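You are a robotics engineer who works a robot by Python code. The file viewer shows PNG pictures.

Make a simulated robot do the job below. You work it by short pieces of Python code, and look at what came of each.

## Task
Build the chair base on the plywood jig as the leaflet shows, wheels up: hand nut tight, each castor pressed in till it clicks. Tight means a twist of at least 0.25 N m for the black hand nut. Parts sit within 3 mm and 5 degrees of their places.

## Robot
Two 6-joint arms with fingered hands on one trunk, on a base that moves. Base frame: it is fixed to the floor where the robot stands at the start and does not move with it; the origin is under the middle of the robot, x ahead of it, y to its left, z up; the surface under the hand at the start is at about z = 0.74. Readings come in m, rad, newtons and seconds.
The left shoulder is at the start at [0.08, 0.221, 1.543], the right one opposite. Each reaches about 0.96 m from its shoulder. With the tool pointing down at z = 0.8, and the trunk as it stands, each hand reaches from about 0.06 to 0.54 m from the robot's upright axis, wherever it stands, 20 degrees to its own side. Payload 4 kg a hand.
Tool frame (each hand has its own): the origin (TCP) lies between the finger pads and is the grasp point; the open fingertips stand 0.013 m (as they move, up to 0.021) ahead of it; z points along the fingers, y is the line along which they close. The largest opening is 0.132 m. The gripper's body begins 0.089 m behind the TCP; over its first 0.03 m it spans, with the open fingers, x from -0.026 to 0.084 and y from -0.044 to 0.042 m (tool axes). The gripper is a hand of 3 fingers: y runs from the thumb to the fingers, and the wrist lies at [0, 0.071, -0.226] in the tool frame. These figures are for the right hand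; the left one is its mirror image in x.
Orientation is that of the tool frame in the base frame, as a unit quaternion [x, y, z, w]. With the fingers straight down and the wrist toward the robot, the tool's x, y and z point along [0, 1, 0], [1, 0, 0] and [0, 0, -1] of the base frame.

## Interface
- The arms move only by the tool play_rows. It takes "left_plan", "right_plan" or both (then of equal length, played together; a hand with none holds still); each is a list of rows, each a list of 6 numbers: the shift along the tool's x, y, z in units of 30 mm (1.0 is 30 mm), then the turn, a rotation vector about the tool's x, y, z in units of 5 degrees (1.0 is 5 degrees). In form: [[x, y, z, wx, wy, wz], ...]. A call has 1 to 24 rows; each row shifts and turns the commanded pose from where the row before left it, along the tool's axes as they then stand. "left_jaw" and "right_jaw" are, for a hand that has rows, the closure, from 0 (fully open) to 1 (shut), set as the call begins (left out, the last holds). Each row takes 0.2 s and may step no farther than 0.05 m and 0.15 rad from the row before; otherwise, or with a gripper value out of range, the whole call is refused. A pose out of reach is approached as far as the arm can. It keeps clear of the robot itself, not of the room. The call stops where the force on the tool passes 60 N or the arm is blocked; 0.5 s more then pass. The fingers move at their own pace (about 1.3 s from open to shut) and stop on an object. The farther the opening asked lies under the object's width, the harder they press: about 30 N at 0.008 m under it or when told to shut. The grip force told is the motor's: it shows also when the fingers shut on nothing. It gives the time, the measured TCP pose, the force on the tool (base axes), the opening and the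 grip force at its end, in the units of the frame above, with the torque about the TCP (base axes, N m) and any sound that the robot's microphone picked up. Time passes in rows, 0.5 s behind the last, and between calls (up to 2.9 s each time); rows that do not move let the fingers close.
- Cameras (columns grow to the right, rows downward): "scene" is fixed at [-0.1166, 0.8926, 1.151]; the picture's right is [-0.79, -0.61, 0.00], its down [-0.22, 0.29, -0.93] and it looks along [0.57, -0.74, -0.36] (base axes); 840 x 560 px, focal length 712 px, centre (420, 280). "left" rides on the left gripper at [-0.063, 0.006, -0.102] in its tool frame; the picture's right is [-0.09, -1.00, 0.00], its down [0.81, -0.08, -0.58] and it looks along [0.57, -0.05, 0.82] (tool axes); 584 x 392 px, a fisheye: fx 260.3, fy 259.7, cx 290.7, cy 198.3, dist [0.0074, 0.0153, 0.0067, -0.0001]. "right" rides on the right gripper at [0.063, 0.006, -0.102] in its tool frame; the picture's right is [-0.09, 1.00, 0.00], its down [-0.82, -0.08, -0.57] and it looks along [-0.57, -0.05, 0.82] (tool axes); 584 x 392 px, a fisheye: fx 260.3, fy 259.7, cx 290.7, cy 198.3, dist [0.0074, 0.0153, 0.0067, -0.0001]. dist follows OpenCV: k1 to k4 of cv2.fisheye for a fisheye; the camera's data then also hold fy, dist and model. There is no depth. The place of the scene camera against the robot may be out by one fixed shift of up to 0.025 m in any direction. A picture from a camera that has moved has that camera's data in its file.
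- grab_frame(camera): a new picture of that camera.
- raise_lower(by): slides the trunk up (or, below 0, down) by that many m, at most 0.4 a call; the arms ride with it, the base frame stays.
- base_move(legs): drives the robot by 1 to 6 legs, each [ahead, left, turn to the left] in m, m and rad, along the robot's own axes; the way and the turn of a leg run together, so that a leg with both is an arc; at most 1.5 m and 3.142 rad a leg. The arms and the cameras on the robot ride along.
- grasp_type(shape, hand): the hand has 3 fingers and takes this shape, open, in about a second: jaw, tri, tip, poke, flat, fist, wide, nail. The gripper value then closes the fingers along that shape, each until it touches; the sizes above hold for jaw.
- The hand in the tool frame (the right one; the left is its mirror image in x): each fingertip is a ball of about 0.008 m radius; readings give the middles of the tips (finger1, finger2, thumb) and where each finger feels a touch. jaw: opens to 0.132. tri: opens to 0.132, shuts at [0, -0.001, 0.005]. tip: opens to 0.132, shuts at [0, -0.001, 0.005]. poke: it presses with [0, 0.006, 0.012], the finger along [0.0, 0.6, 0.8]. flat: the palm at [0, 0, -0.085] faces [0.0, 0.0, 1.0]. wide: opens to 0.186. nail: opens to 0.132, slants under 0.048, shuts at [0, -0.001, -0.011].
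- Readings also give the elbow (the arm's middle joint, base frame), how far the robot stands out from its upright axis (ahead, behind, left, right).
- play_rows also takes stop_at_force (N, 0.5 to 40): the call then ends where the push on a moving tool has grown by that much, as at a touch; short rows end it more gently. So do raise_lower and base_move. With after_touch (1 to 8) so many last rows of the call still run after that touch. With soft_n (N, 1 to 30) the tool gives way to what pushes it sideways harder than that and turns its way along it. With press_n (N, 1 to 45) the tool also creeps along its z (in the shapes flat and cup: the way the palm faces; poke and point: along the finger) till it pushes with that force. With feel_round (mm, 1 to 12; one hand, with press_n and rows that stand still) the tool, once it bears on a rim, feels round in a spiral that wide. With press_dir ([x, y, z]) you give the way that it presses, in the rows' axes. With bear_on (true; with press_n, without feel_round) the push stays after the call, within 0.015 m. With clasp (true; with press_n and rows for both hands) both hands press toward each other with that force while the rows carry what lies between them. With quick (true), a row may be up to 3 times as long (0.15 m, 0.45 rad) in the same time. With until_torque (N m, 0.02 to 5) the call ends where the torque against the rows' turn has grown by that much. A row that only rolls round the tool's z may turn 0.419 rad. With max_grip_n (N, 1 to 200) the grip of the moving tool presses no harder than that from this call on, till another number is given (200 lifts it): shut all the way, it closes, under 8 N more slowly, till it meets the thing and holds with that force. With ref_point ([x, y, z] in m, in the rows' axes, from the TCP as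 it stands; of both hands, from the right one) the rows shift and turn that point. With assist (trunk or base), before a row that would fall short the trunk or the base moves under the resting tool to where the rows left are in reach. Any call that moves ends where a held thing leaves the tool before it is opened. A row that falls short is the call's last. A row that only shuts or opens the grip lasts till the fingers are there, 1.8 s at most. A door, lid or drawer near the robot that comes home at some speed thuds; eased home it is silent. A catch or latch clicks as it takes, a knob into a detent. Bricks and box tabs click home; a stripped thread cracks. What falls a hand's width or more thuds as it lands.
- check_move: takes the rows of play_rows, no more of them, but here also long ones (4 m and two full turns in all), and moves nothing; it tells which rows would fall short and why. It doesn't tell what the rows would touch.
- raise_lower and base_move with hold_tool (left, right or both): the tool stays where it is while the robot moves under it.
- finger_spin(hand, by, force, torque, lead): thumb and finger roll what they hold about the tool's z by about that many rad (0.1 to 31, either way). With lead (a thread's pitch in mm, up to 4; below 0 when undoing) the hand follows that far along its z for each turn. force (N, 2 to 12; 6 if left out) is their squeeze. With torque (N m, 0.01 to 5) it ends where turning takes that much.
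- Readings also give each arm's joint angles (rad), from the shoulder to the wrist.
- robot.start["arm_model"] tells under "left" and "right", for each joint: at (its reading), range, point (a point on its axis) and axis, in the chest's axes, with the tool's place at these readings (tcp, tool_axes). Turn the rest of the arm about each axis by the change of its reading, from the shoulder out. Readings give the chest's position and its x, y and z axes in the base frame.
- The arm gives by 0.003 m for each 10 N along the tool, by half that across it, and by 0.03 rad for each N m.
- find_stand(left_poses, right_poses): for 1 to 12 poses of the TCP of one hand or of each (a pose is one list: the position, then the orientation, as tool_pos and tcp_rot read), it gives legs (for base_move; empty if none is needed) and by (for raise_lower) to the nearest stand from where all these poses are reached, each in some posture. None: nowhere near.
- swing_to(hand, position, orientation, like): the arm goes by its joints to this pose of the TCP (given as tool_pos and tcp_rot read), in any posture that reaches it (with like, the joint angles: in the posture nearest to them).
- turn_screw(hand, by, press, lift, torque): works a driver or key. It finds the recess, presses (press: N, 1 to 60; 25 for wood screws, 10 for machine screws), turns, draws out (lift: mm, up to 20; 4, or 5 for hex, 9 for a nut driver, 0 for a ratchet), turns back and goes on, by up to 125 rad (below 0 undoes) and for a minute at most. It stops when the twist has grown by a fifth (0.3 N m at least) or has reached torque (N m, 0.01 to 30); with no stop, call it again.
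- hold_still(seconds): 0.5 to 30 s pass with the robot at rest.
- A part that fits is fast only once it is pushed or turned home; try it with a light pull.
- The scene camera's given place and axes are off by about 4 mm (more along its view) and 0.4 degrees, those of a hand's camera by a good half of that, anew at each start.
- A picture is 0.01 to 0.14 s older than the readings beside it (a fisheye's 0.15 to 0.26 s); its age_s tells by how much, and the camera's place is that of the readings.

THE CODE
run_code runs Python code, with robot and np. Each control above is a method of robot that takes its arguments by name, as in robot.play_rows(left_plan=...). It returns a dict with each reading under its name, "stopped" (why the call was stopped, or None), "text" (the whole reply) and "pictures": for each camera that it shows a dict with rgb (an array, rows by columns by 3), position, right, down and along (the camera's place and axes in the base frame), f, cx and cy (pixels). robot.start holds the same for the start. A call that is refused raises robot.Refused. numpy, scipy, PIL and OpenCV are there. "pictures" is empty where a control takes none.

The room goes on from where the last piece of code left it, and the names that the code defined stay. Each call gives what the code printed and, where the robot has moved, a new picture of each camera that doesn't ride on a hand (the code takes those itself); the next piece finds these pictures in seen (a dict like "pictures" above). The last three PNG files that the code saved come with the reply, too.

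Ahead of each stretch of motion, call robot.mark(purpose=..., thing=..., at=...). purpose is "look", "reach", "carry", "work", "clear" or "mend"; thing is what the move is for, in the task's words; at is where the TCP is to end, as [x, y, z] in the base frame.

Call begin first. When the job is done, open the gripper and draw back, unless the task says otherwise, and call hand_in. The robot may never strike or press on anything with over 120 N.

Request:
begin()

```text
The code runs in /workdir/runs/start0.
clock: 0.0
left_tool_pos: [0.443, 0.5943, 0.9542]
left_tcp_rot: [0.708, 0.707, -0.002, -0.001]
left_force: [0.9, 0.0, -0.3]
left_torque: [0.02, -0.01, -0.03]
left_gripper_width: 0.1317
left_grip_force: 0.1
left_shape: jaw
left_fingertips: [[-0.0125, 0.0734, 0.0051], [0.0121, 0.074, 0.0049], [-0.0003, -0.0748, 0.0041]]
left_joint angles: [0.714, 0.555, 0.0, 0.941, -0.482, -2.011, -0.806]
left_elbow: [0.2536, 0.3701, 1.2456]
right_tool_pos: [0.6167, -0.1253, 0.953]
right_tcp_rot: [0.707, 0.707, -0.001, 0.0]
right_force: [0.0, -1.0, 1.0]
right_torque: [0.02, 0.01, 0.01]
right_gripper_width: 0.1322
right_grip_force: 0.1
right_shape: jaw
right_fingertips: [[0.0127, 0.0741, 0.0046], [-0.0116, 0.0743, 0.0048], [0.0005, -0.0752, 0.0044]]
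right_joint angles: [-0.155, 0.761, 0.0, 0.572, 0.11, -2.023, 0.168]
right_elbow: [0.3608, -0.174, 1.2964]
trunk travel left (down, up): [-0.796, 0.044]
robot x, y, heading: [0.0018, 0.0018, 0.002]
stands out: [0.745, 0.29, 0.65, 0.301]
chest position: [0.0043, 0.0015, 1.5425]
chest axes: [[1.0, 0.0, -0.0032], [0.0, 1.0, -0.0013], [0.0032, 0.0013, 1.0]]
at 0 s; pictures: scene
```

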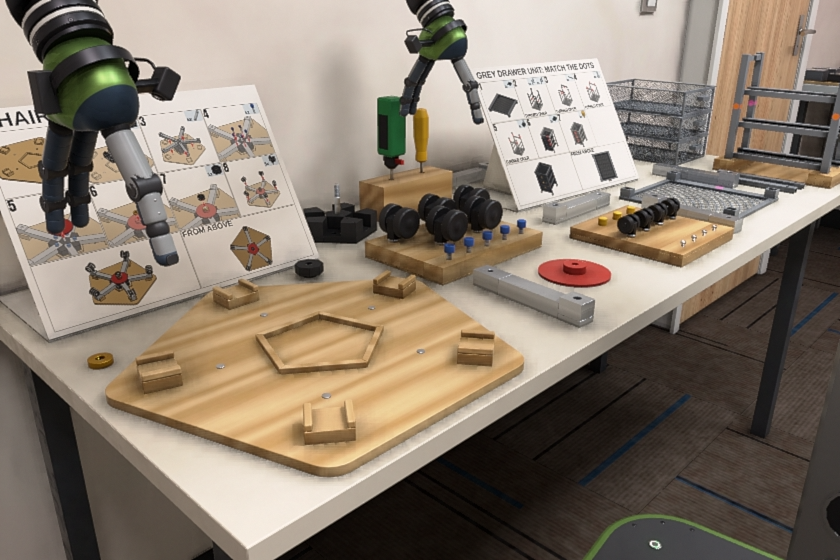

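```python
from PIL import Image
import json
print(robot.start.keys())
print(robot.start['arm_model'])
P={}
for c in ['scene','left','right']:
    r=robot.grab_frame(camera=c)
    p=r['pictures'][c]; P[c]=p
    print(c,{k:v for k,v in p.items() if k!='rgb'})
    im=Image.fromarray(p['rgb']); im=im.resize((im.width*2,im.height*2),Image.LANCZOS); im.save(f'{c}.png')
```

```text
dict_keys(['stopped', 'text', 'clock', 'left_tool_pos', 'left_tcp_rot', 'left_force', 'left_torque', 'left_gripper_width', 'left_grip_force', 'left_shape', 'left_fingertips', 'left_joint angles', 'left_elbow', 'right_tool_pos', 'right_tcp_rot', 'right_force', 'right_torque', 'right_gripper_width', 'right_grip_force', 'right_shape', 'right_fingertips', 'right_joint angles', 'right_elbow', 'trunk travel left (down, up)', 'robot x, y, heading', 'stands out', 'chest position', 'chest axes', 'pictures', 'arm_model'])
{'left': {'at': [0.71332, 0.55554, 0.0, 0.94056, -0.48241, -2.01114, -0.80547], 'range': [[-1.8675, 1.8675], [-1.15192, 2.16421], [0.0, 0.0], [0.03491, 2.56563], [-2.86234, 2.86234], [-2.00713, 2.00713], [-3.00197, 3.00197]], 'point': [[0.0748, 0.2188, 0.1043], [0.0751, 0.2189, 0.0007], [0.1203, 0.2578, -0.0947], [0.25, 0.3698, -0.2972], [0.3305, 0.4394, -0.3428], [0.5059, 0.5912, -0.3594], [0.4612, 0.5913, -0.4133]], 'axis': [[-0.0032, -0.0013, 1.0], [0.6544, -0.7562, 0.0011], [0.0, 0.0, 0.0], [0.6544, -0.7562, 0.0011], [-0.7543, -0.6526, 0.0714], [0.555, -0.692, -0.4617], [0.6388, -0.001, 0.7694]], 'slides': [False, False, False, False, False, False, False], 'tcp': [0.4364, 0.5915, -0.5854], 'tool_axes': [[-0.0002, 1.0, 0.0015], [1.0, 0.0002, 0.0053], [0.0053, 0.0015, -1.0]]}, 'right': {'at': [-0.15516, 0.76149, 0.0, 0.57264, 0.11065, -2.02196, 0.16773], 'range': [[-1.8675, 1.8675], [-1.15192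, 2.16421], [0.0, 0.0], [0.03491, 2.56563], [-2.86234, 2.86234], [-2.00713, 2.00713], [-3.00197, 3.00197]], 'point': [[0.0748, -0.2229, 0.1037], [0.0751, -0.2228, 0.0001], [0.1521, -0.2107, -0.0811], [0.3587, -0.1782, -0.2442], [0.4552, -0.1631, -0.3064], [0.6787, -0.1281, -0.3602], [0.634, -0.128, -0.414]], 'axis': [[0.0032, 0.0013, -1.0], [0.1545, -0.988, -0.0008], [0.0, 0.0, 0.0], [0.1545, -0.988, -0.0008], [0.9612, 0.1505, -0.2312], [0.1283, -0.9858, -0.1081], [-0.6389, 0.0012, -0.7693]], 'slides': [False, False, False, False, False, False, False], 'tcp': [0.6092, -0.1278, -0.5862], 'tool_axes': [[0.0001, 1.0, 0.0015], [1.0, -0.0001, 0.005], [0.005, 0.0015, -1.0]]}}
scene {'position': array([-0.1166,  0.8926,  1.151 ]), 'right': array([-0.7935, -0.6086,  0.    ]), 'down': array([-0.2208,  0.2878, -0.9319]), 'along': array([ 0.5671, -0.7394, -0.3628]), 'f': 712.1, 'cx': 420.0, 'cy': 280.0, 'age_s': 0.043}
left {'position': array([0.45  , 0.5311, 1.0549]), 'right': array([-9.957e-01, -9.310e-02,  8.000e-04]), 'down': array([-0.0757,  0.8153,  0.574 ]), 'along': array([-0.054 ,  0.5715, -0.8188]), 'f': 260.3, 'cx': 290.7, 'cy': 198.3, 'fy': 259.7, 'dist': array([ 0.0074,  0.0153,  0.0067, -0.0001]), 'model': 'fisheye', 'age_s': 0.236}
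right {'position': array([ 0.6206, -0.0632,  1.0546]), 'right': array([ 9.956e-01, -9.410e-02,  9.000e-04]), 'down': array([-0.0773, -0.8138,  0.576 ]), 'along': array([-0.0535, -0.5736, -0.8174]), 'f': 260.3, 'cx': 290.7, 'cy': 198.3, 'fy': 259.7, 'dist': array([ 0.0074,  0.0153,  0.0067, -0.0001]), 'model': 'fisheye', 'age_s': 0.237}
at 0 s; pictures: scene.png, left.png, right.png
```

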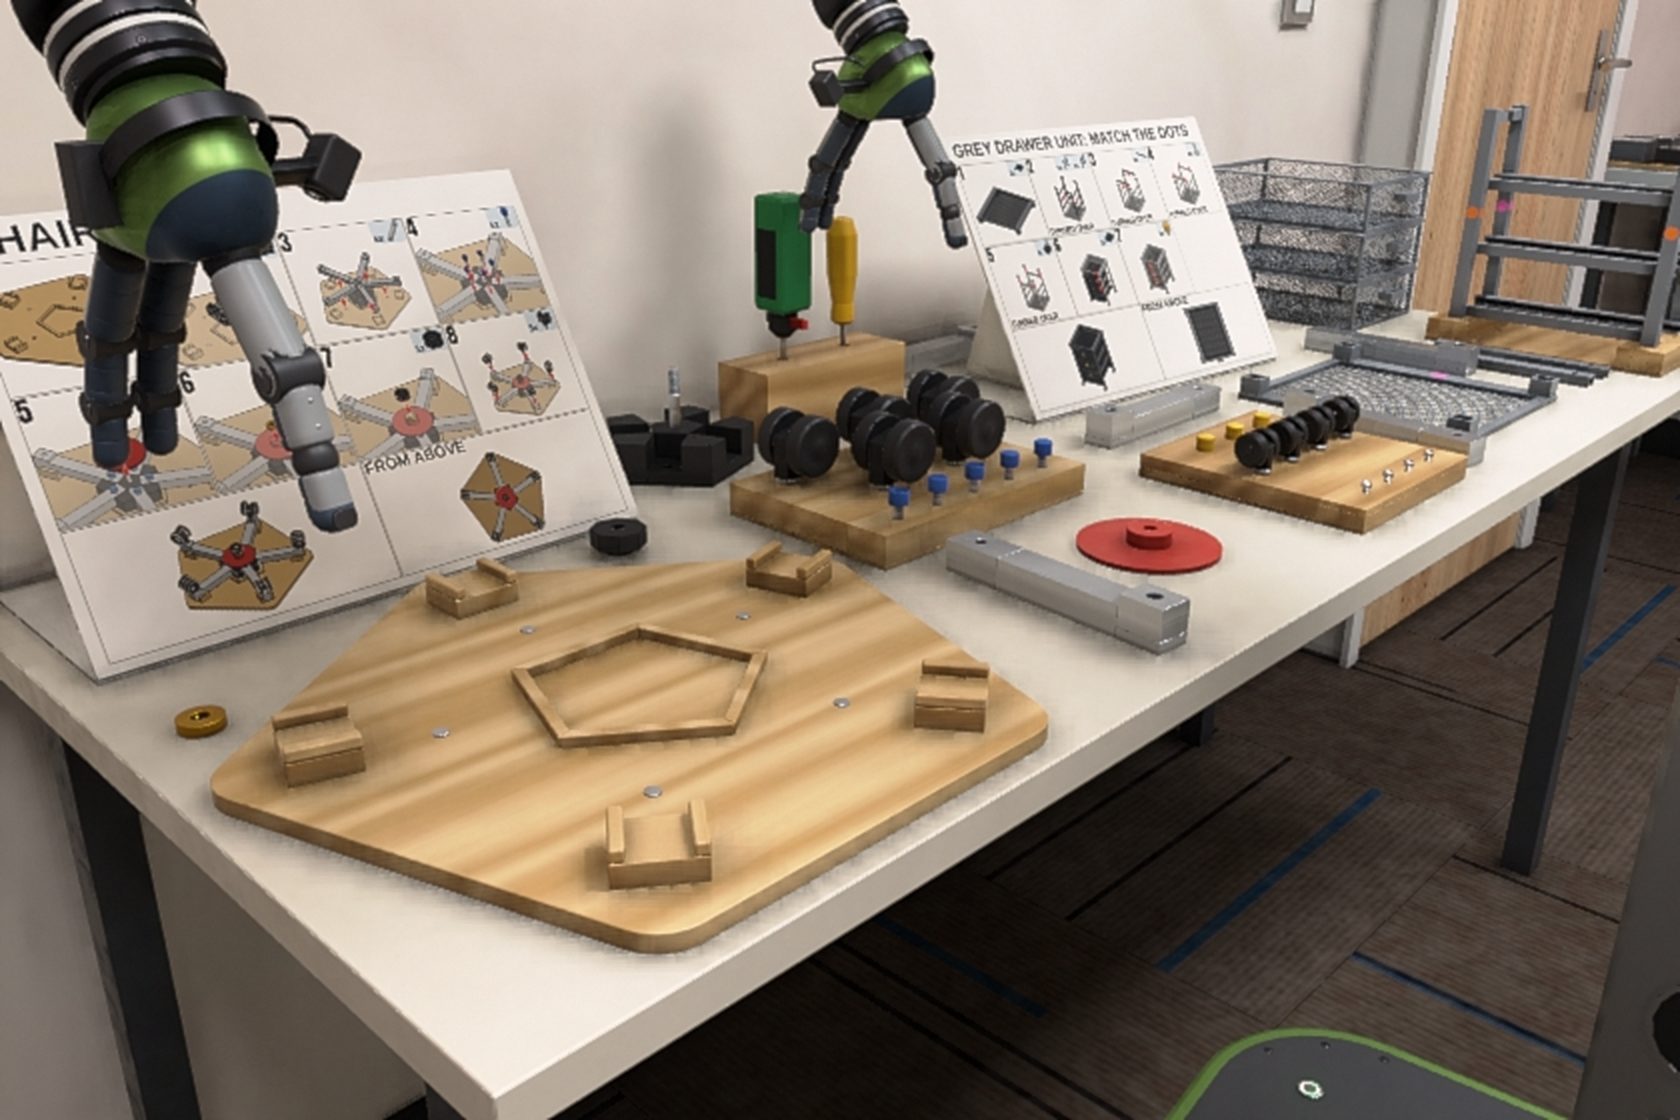

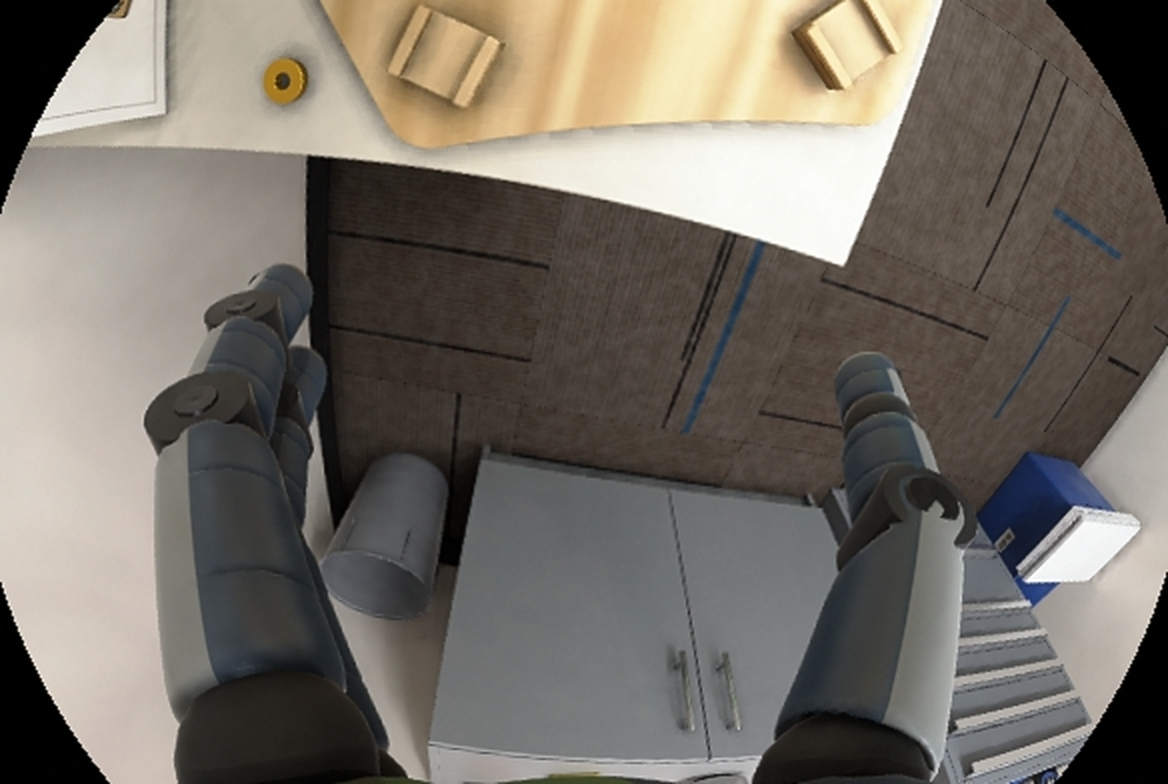

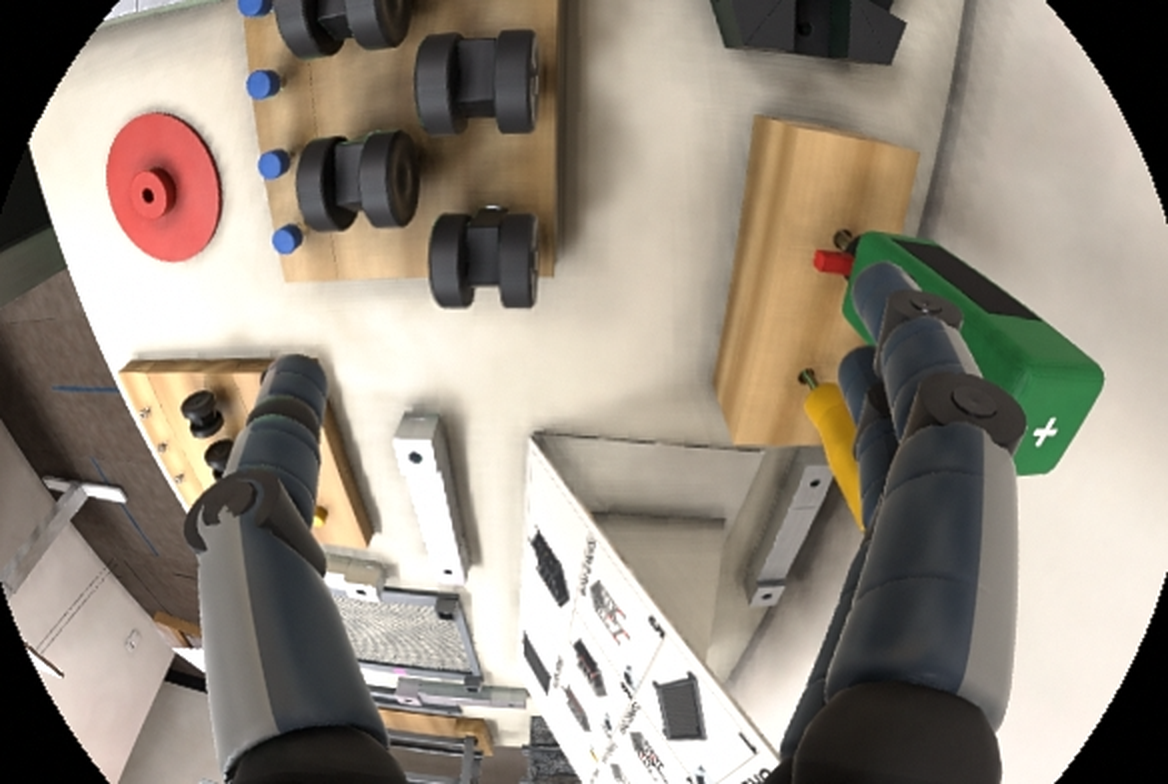

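```python
import cv2
def avg(c,n=6):
    fr=[robot.grab_frame(camera=c)['pictures'][c] for _ in range(n)]
    p=dict(fr[-1]); p['rgb']=np.mean([f['rgb'].astype(float) for f in fr],0).round().astype(np.uint8); return p
def crop(p,x0,y0,x1,y1,s,name):
    im=Image.fromarray(p['rgb'][y0:y1,x0:x1]).resize(((x1-x0)*s,(y1-y0)*s),Image.BICUBIC); im.save(name)
S0=avg('scene',8)
crop(S0,0,70,330,350,5,'a.png')
crop(S0,280,80,630,340,5,'b.png')
crop(S0,520,40,840,290,5,'c.png')
```

```text
at 0 s; pictures: a.png, b.png, c.png
```

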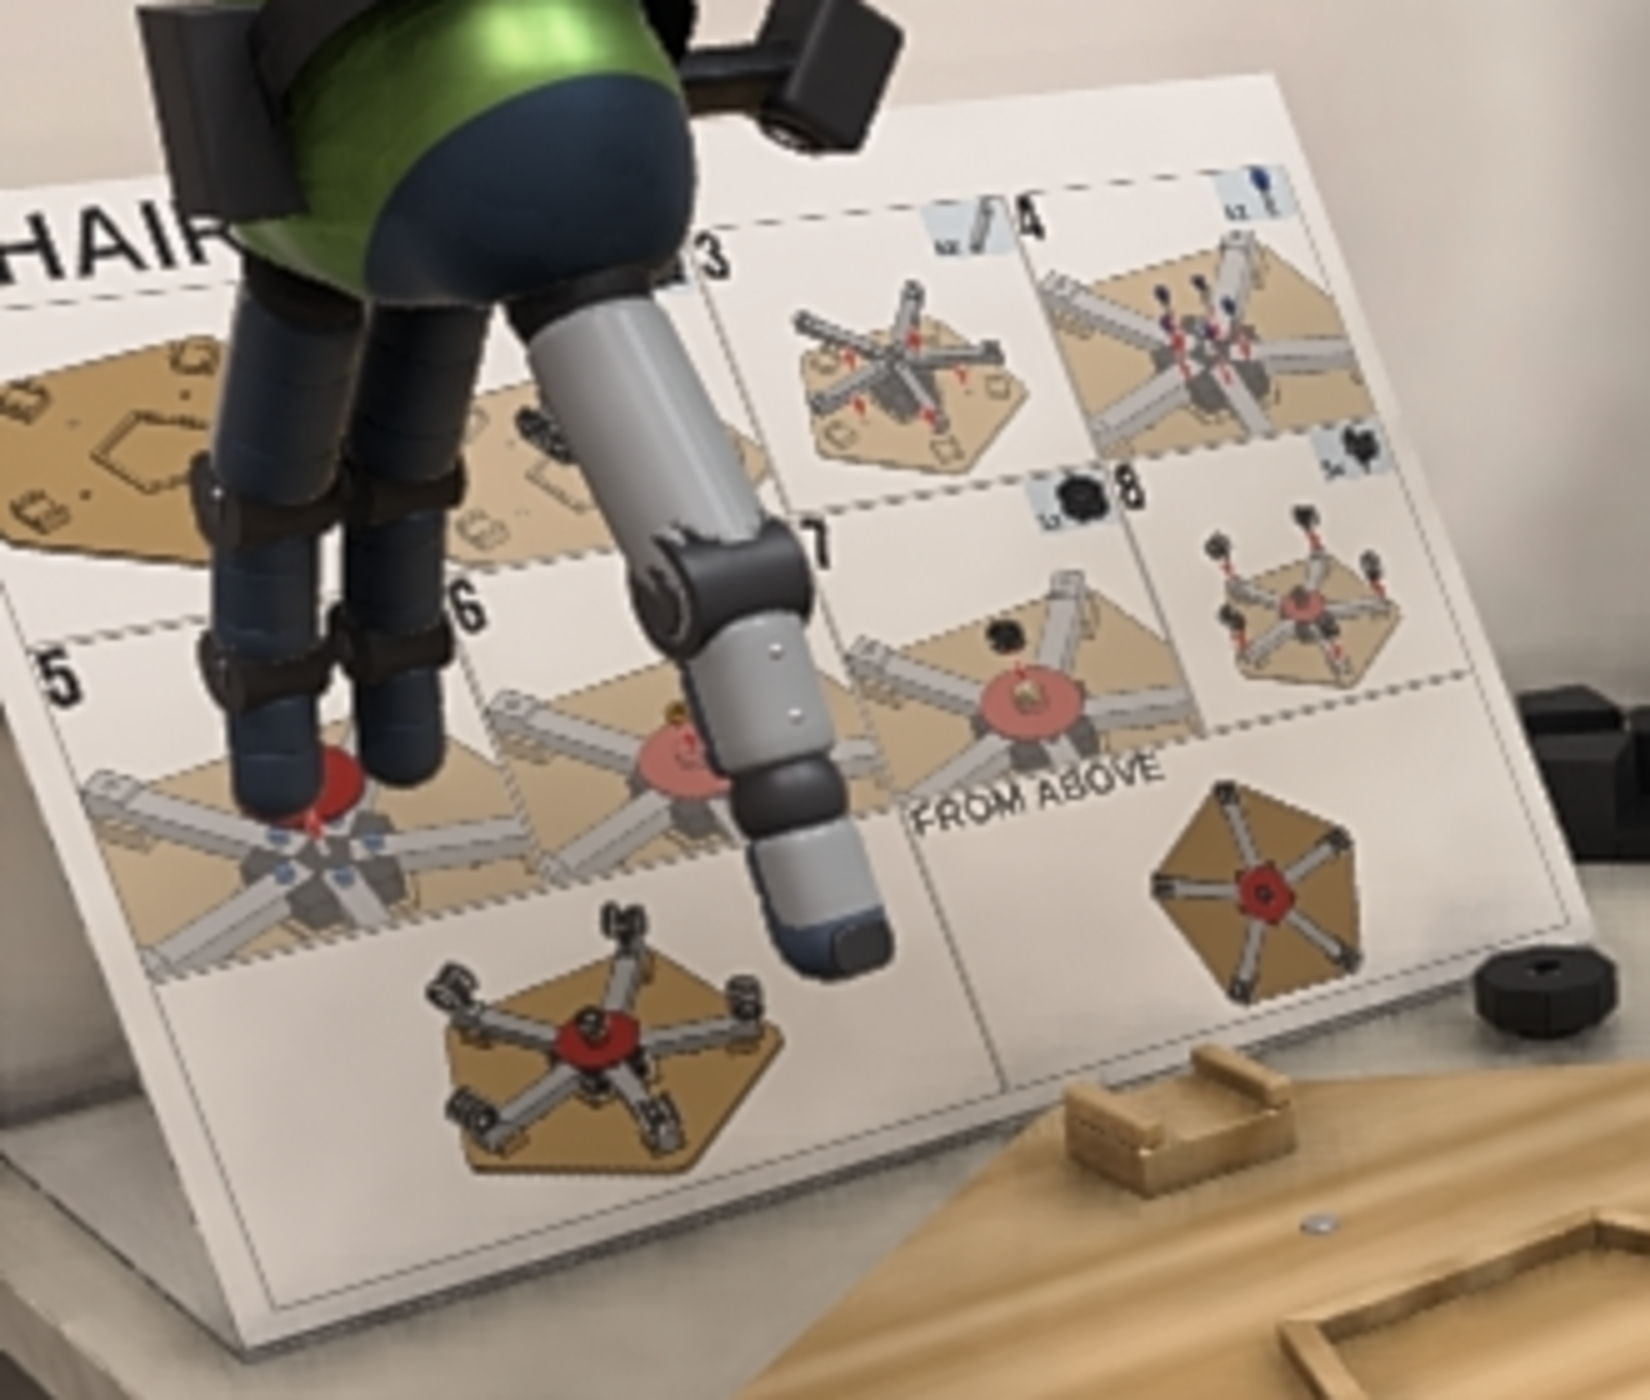

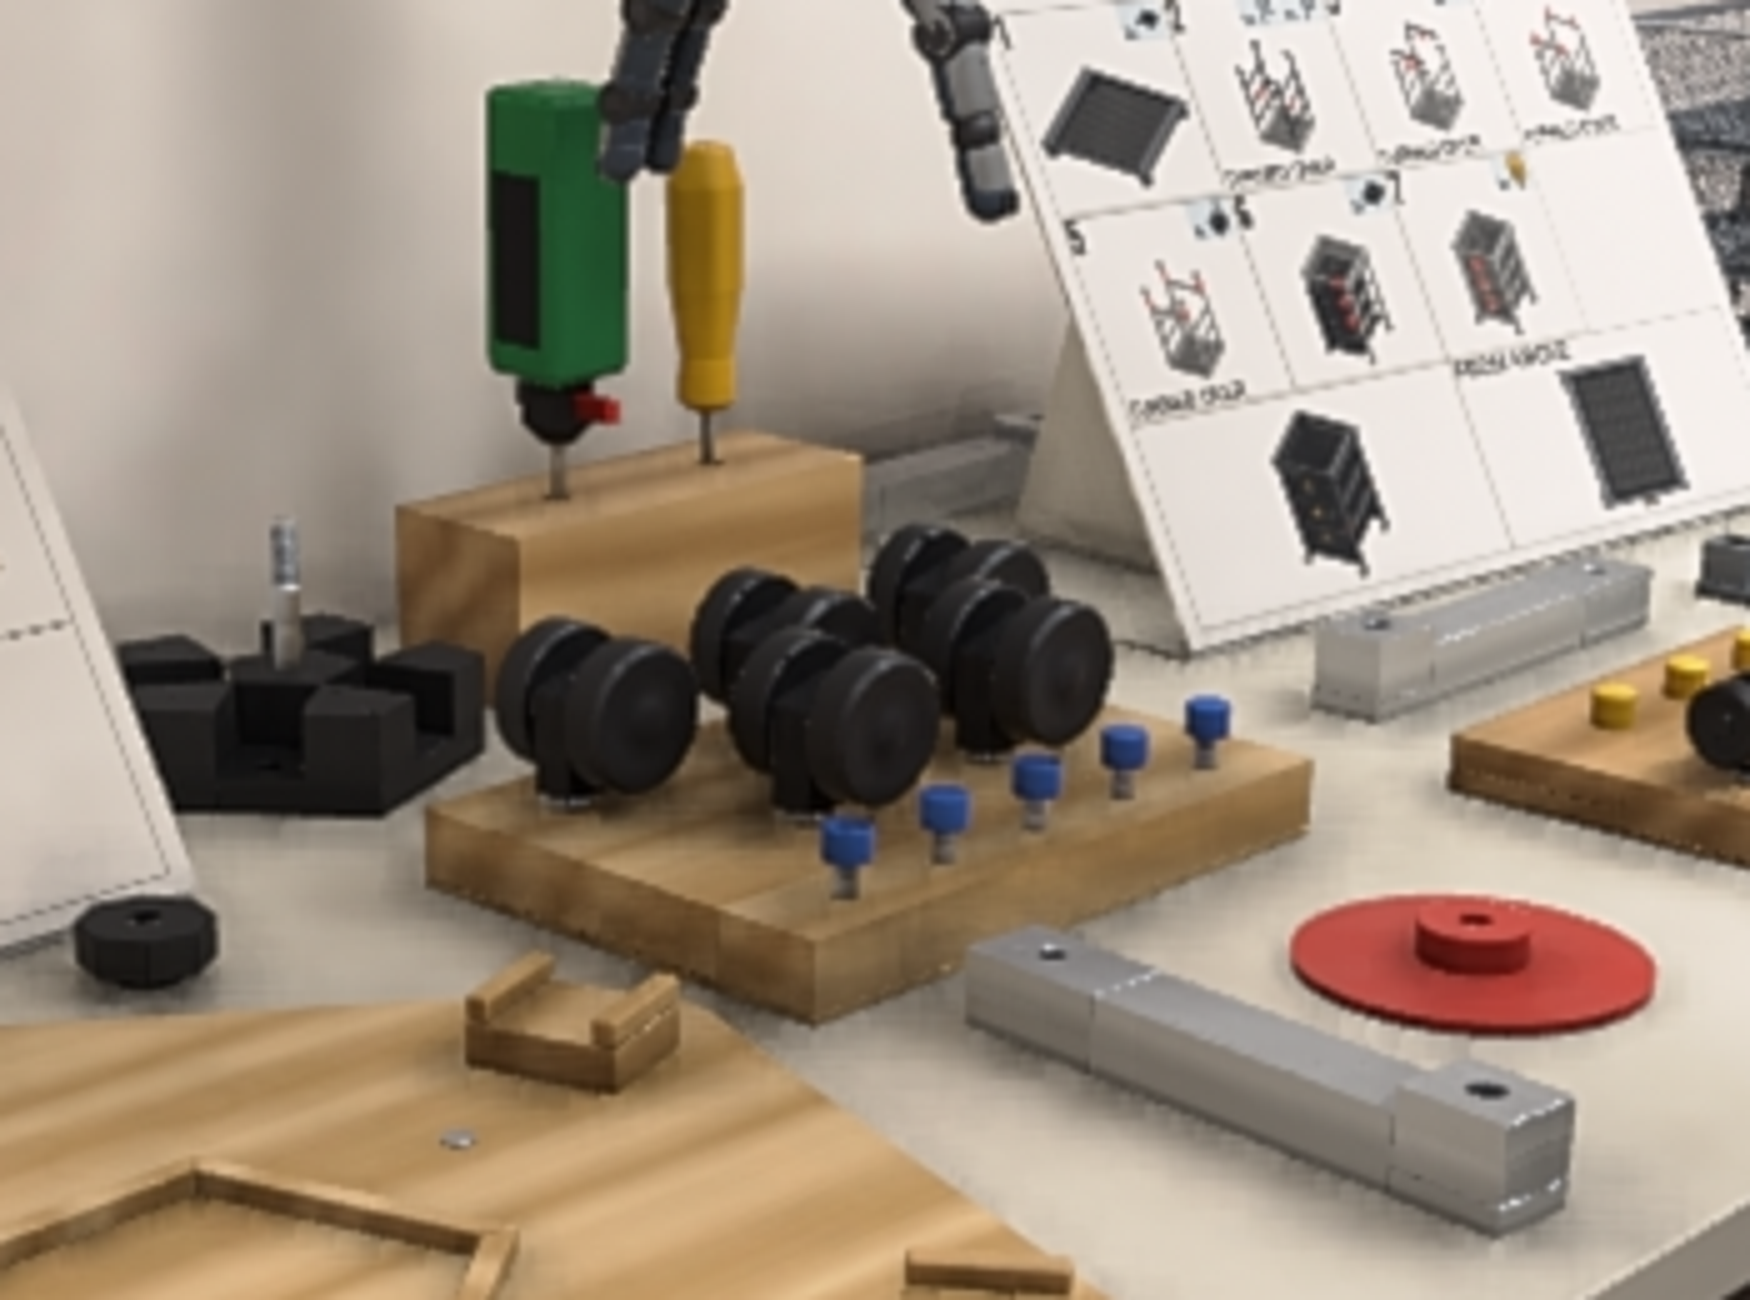

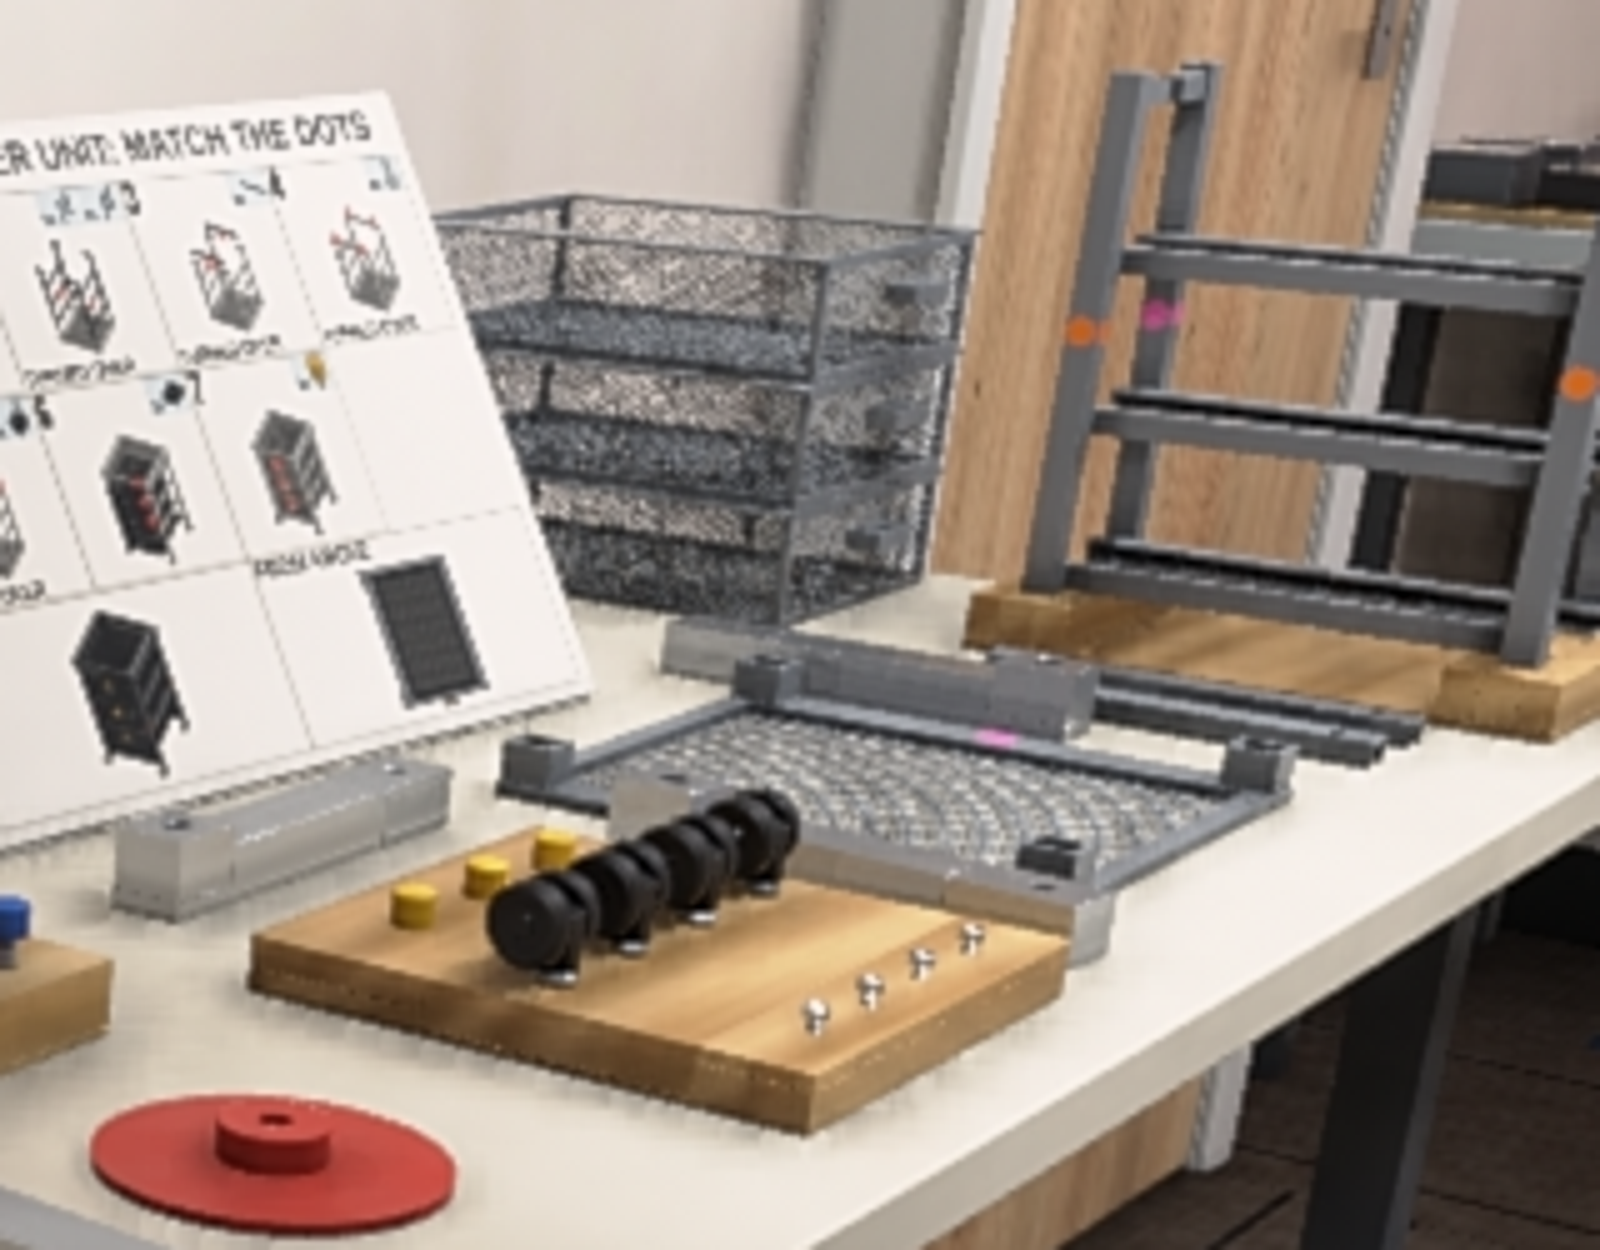

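```python
from scipy.spatial.transform import Rotation as Rot
np.set_printoptions(precision=4,suppress=True,linewidth=160)
def ray(p,u,v):
    if p.get('model')=='fisheye':
        K=np.array([[p['f'],0,p['cx']],[0,p['fy'],p['cy']],[0,0,1.]])
        x=(u-p['cx'])/p['f']; y=(v-p['cy'])/p['fy']; td=np.hypot(x,y); th=td; k=p['dist']
        for _ in range(20):
            f=th*(1+k[0]*th**2+k[1]*th**4+k[2]*th**6+k[3]*th**8)-td
            df=1+3*k[0]*th**2+5*k[1]*th**4+7*k[2]*th**6+9*k[3]*th**8
            th-=f/df
        s=np.sin(th)/max(td,1e-9); d=np.array([x*s,y*s,np.cos(th)])
    else:
        d=np.array([(u-p['cx'])/p['f'],(v-p['cy'])/p['f'],1.])
    w=d[0]*np.array(p['right'])+d[1]*np.array(p['down'])+d[2]*np.array(p['along'])
    return np.array(p['position']),w/np.linalg.norm(w)
def onz(p,u,v,z):
    o,d=ray(p,u,v); return o+d*(z-o[2])/d[2]
def proj(p,X):
    X=np.atleast_2d(X)-np.array(p['position'])
    x=X@np.array(p['right']); y=X@np.array(p['down']); z=X@np.array(p['along'])
    if p.get('model')=='fisheye':
        r=np.hypot(x,y); th=np.arctan2(r,z); k=p['dist']
        td=th*(1+k[0]*th**2+k[1]*th**4+k[2]*th**6+k[3]*th**8); s=td/np.maximum(r,1e-9)
        return np.c_[p['cx']+p['f']*x*s,p['cy']+p['fy']*y*s]
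    return np.c_[p['cx']+p['f']*x/z,p['cy']+p['f']*y/z]
def tri(obs):
    A=np.zeros((3,3));b=np.zeros(3);rs=[]
    for p,u,v in obs:
        o,d=ray(p,u,v); M=np.eye(3)-np.outer(d,d); A+=M; b+=M@o; rs.append((o,M))
    X=np.linalg.solve(A,b); return X,[round(float(np.linalg.norm(M@(X-o))),4) for o,M in rs]
def ortho(p,x0,x1,y0,y1,z,res=0.001,name=None,grid=0.05):
    # picture: up = +x, left = +y
    xs=np.arange(x1,x0,-res); ys=np.arange(y1,y0,-res)
    X,Y=np.meshgrid(xs,ys,indexing='ij'); W=np.c_[X.ravel(),Y.ravel(),np.full(X.size,z)]
    uv=proj(p,W).reshape(X.shape+(2,)).astype(np.float32)
    im=cv2.remap(p['rgb'],uv[...,0],uv[...,1],cv2.INTER_CUBIC)
    im=np.ascontiguousarray(im)
    if grid:
        ov=im.copy()
        for g in np.arange(np.ceil(x0/grid)*grid,x1,grid):
            r=int(round((x1-g)/res)); cv2.line(ov,(0,r),(im.shape[1],r),(0,255,255),1); cv2.putText(im,f'{g:.3f}',(2,r-2),0,0.4,(255,0,0),1);cv2.putText(ov,f'{g:.3f}',(2,r-2),0,0.4,(255,0,0),1)
        for g in np.arange(np.ceil(y0/grid)*grid,y1,grid):
            c=int(round((y1-g)/res)); cv2.line(ov,(c,0),(c,im.shape[0]),(0,255,255),1); cv2.putText(im,f'{g:.3f}',(c+2,12),0,0.4,(255,0,0),1);cv2.putText(ov,f'{g:.3f}',(c+2,12),0,0.4,(255,0,0),1)
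        im=cv2.addWeighted(im,0.7,ov,0.3,0)
    if name: Image.fromarray(im).save(name)
    return im
L0=avg('left',5); R0=avg('right',5)
ortho(S0,0.15,0.95,-1.2,0.65,0.74,0.001,'a.png',0.1)
ortho(R0,0.2,0.9,-0.9,0.1,0.74,0.0007,'b.png',0.1)
ortho(L0,0.15,0.75,0.35,0.7,0.74,0.0005,'c.png',0.05)
print(tri([(S0,1149/2-.5,527/2-.5),(R0,147/2-.5,195/2-.5)]))
print(tri([(S0,201/2-.5,716/2-.5),(L0,283/2-.5,81/2-.5)]))
print(tri([(S0,496/2-.5,1098/2-.5),(L0,845/2-.5,266/2-.5)]))
```

```text
(array([ 0.3269, -0.072 ,  0.7736]), [0.0038, 0.0038])
(array([0.6205, 0.5331, 0.7687]), [0.0033, 0.0033])
(array([0.2645, 0.6207, 0.7487]), [0.0005, 0.0005])
at 0 s; pictures: a.png, b.png, c.png
```

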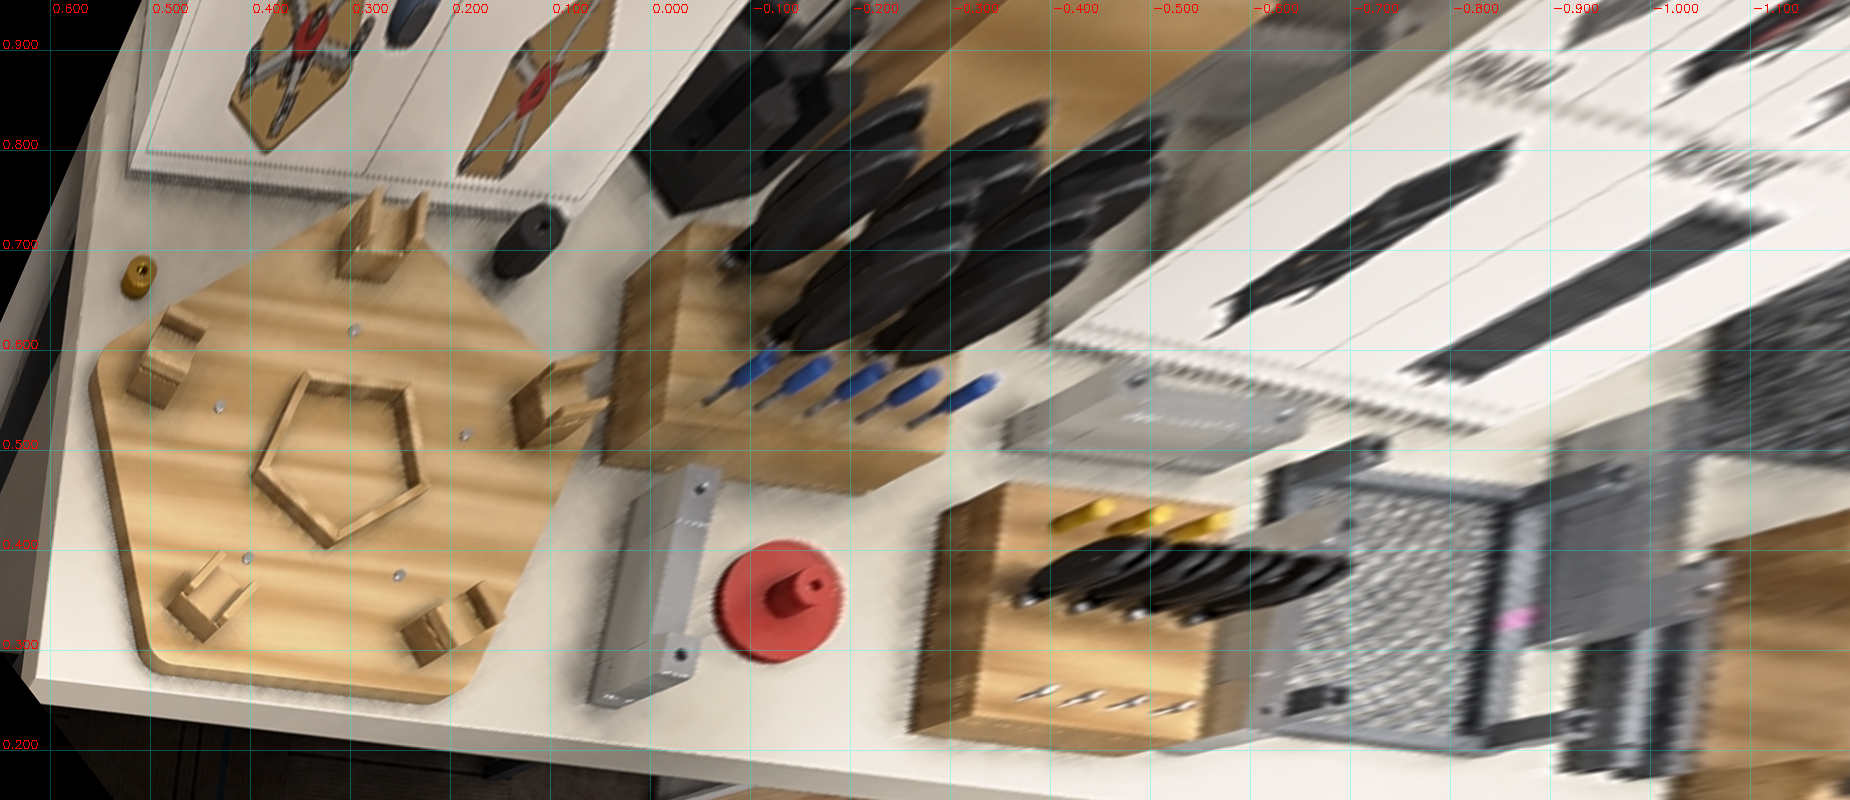

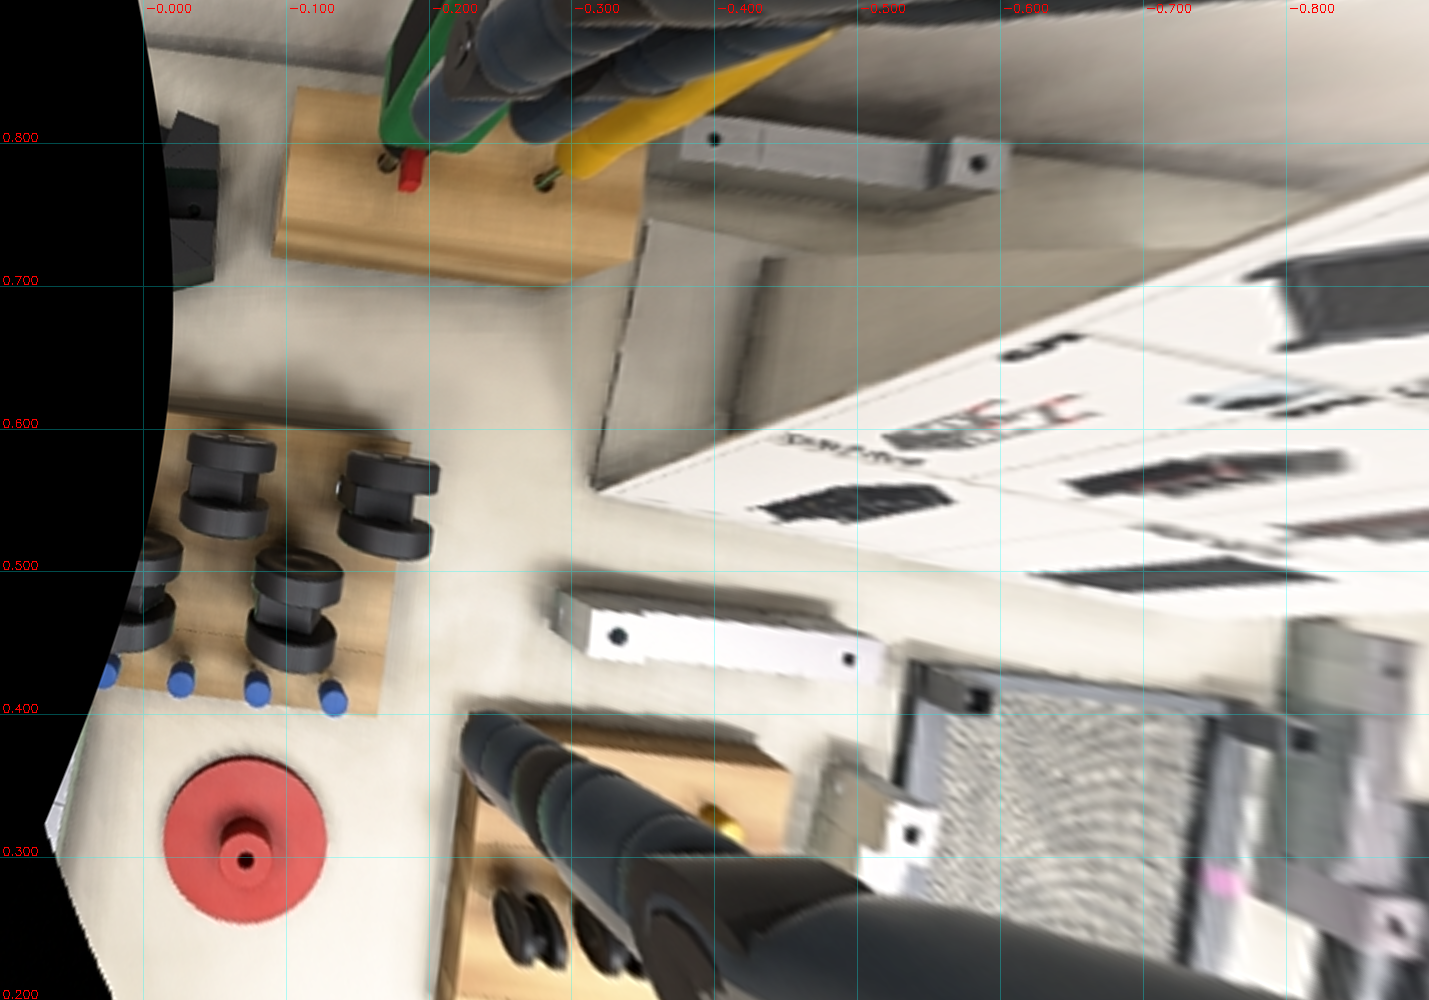

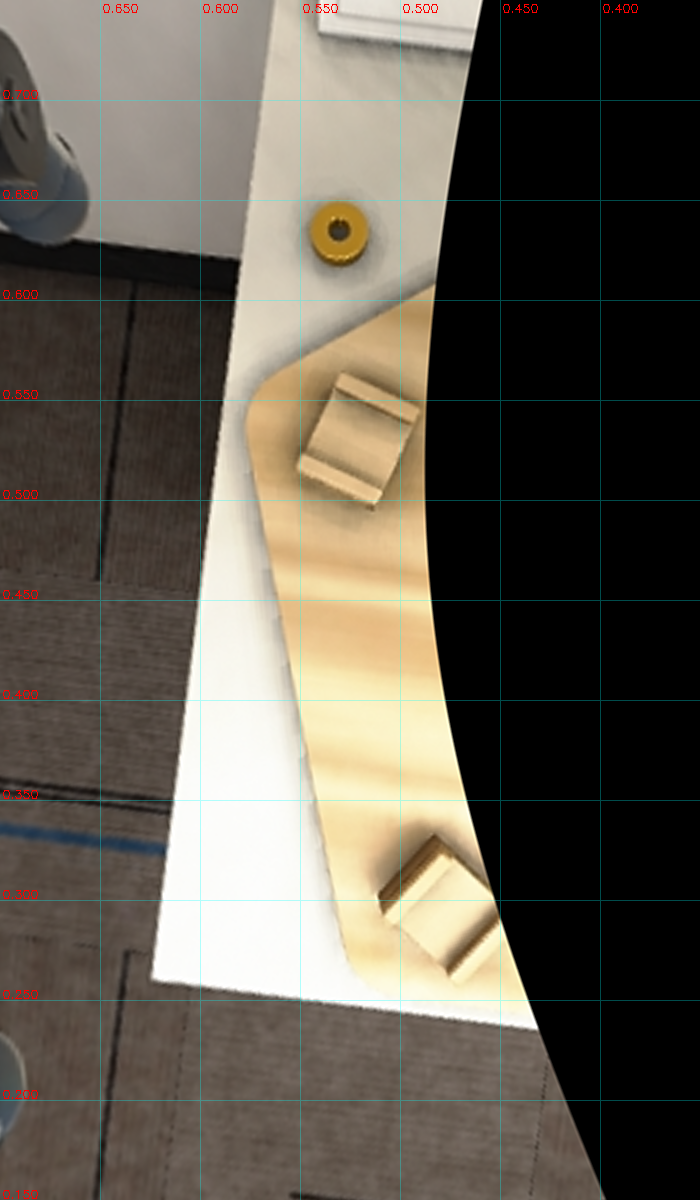

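```python
import time
def zoom(p,x0,y0,x1,y1,s,name=None,pts=None,lines=None,gamma=1.0,step=10):
    rgb=p['rgb']
    if gamma!=1.0: rgb=(255*(rgb/255.)**gamma).astype(np.uint8)
    M=np.array([[s,0,-x0*s],[0,s,-y0*s]],float)
    im=cv2.warpAffine(rgb,M,(int((x1-x0)*s),int((y1-y0)*s)),flags=cv2.INTER_CUBIC)
    for g in range(int(np.ceil(x0/step))*step,int(x1),step):
        c=int((g-x0)*s); cv2.line(im,(c,0),(c,8),(255,0,0),1); cv2.putText(im,str(g),(c+2,18),0,0.35,(255,0,0),1)
    for g in range(int(np.ceil(y0/step))*step,int(y1),step):
        r=int((g-y0)*s); cv2.line(im,(0,r),(8,r),(255,0,0),1); cv2.putText(im,str(g),(10,r+4),0,0.35,(255,0,0),1)
    if pts is not None:
        for u,v in proj(p,np.array(pts)):
            cv2.drawMarker(im,(int(round((u-x0)*s)),int(round((v-y0)*s))),(0,255,0),cv2.MARKER_CROSS,9,1)
    if lines is not None:
        for Ln in lines:
            Ln=np.array(Ln); dense=np.concatenate([np.linspace(Ln[i],Ln[i+1],8) for i in range(len(Ln)-1)])
            uv=(proj(p,dense)-[x0,y0])*s
            cv2.polylines(im,[np.round(uv*16).astype(np.int32)],False,(0,255,0),1,cv2.LINE_AA,4)
    if name: Image.fromarray(im).save(name)
    return im
zoom(S0,30,240,430,560,4,'a.png')
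zoom(L0,0,0,480,150,4,'b.png')
zoom(R0,0,0,584,392,3,'c.png',gamma=0.8,step=20)
```

```text
at 0 s; pictures: a.png, b.png, c.png
```

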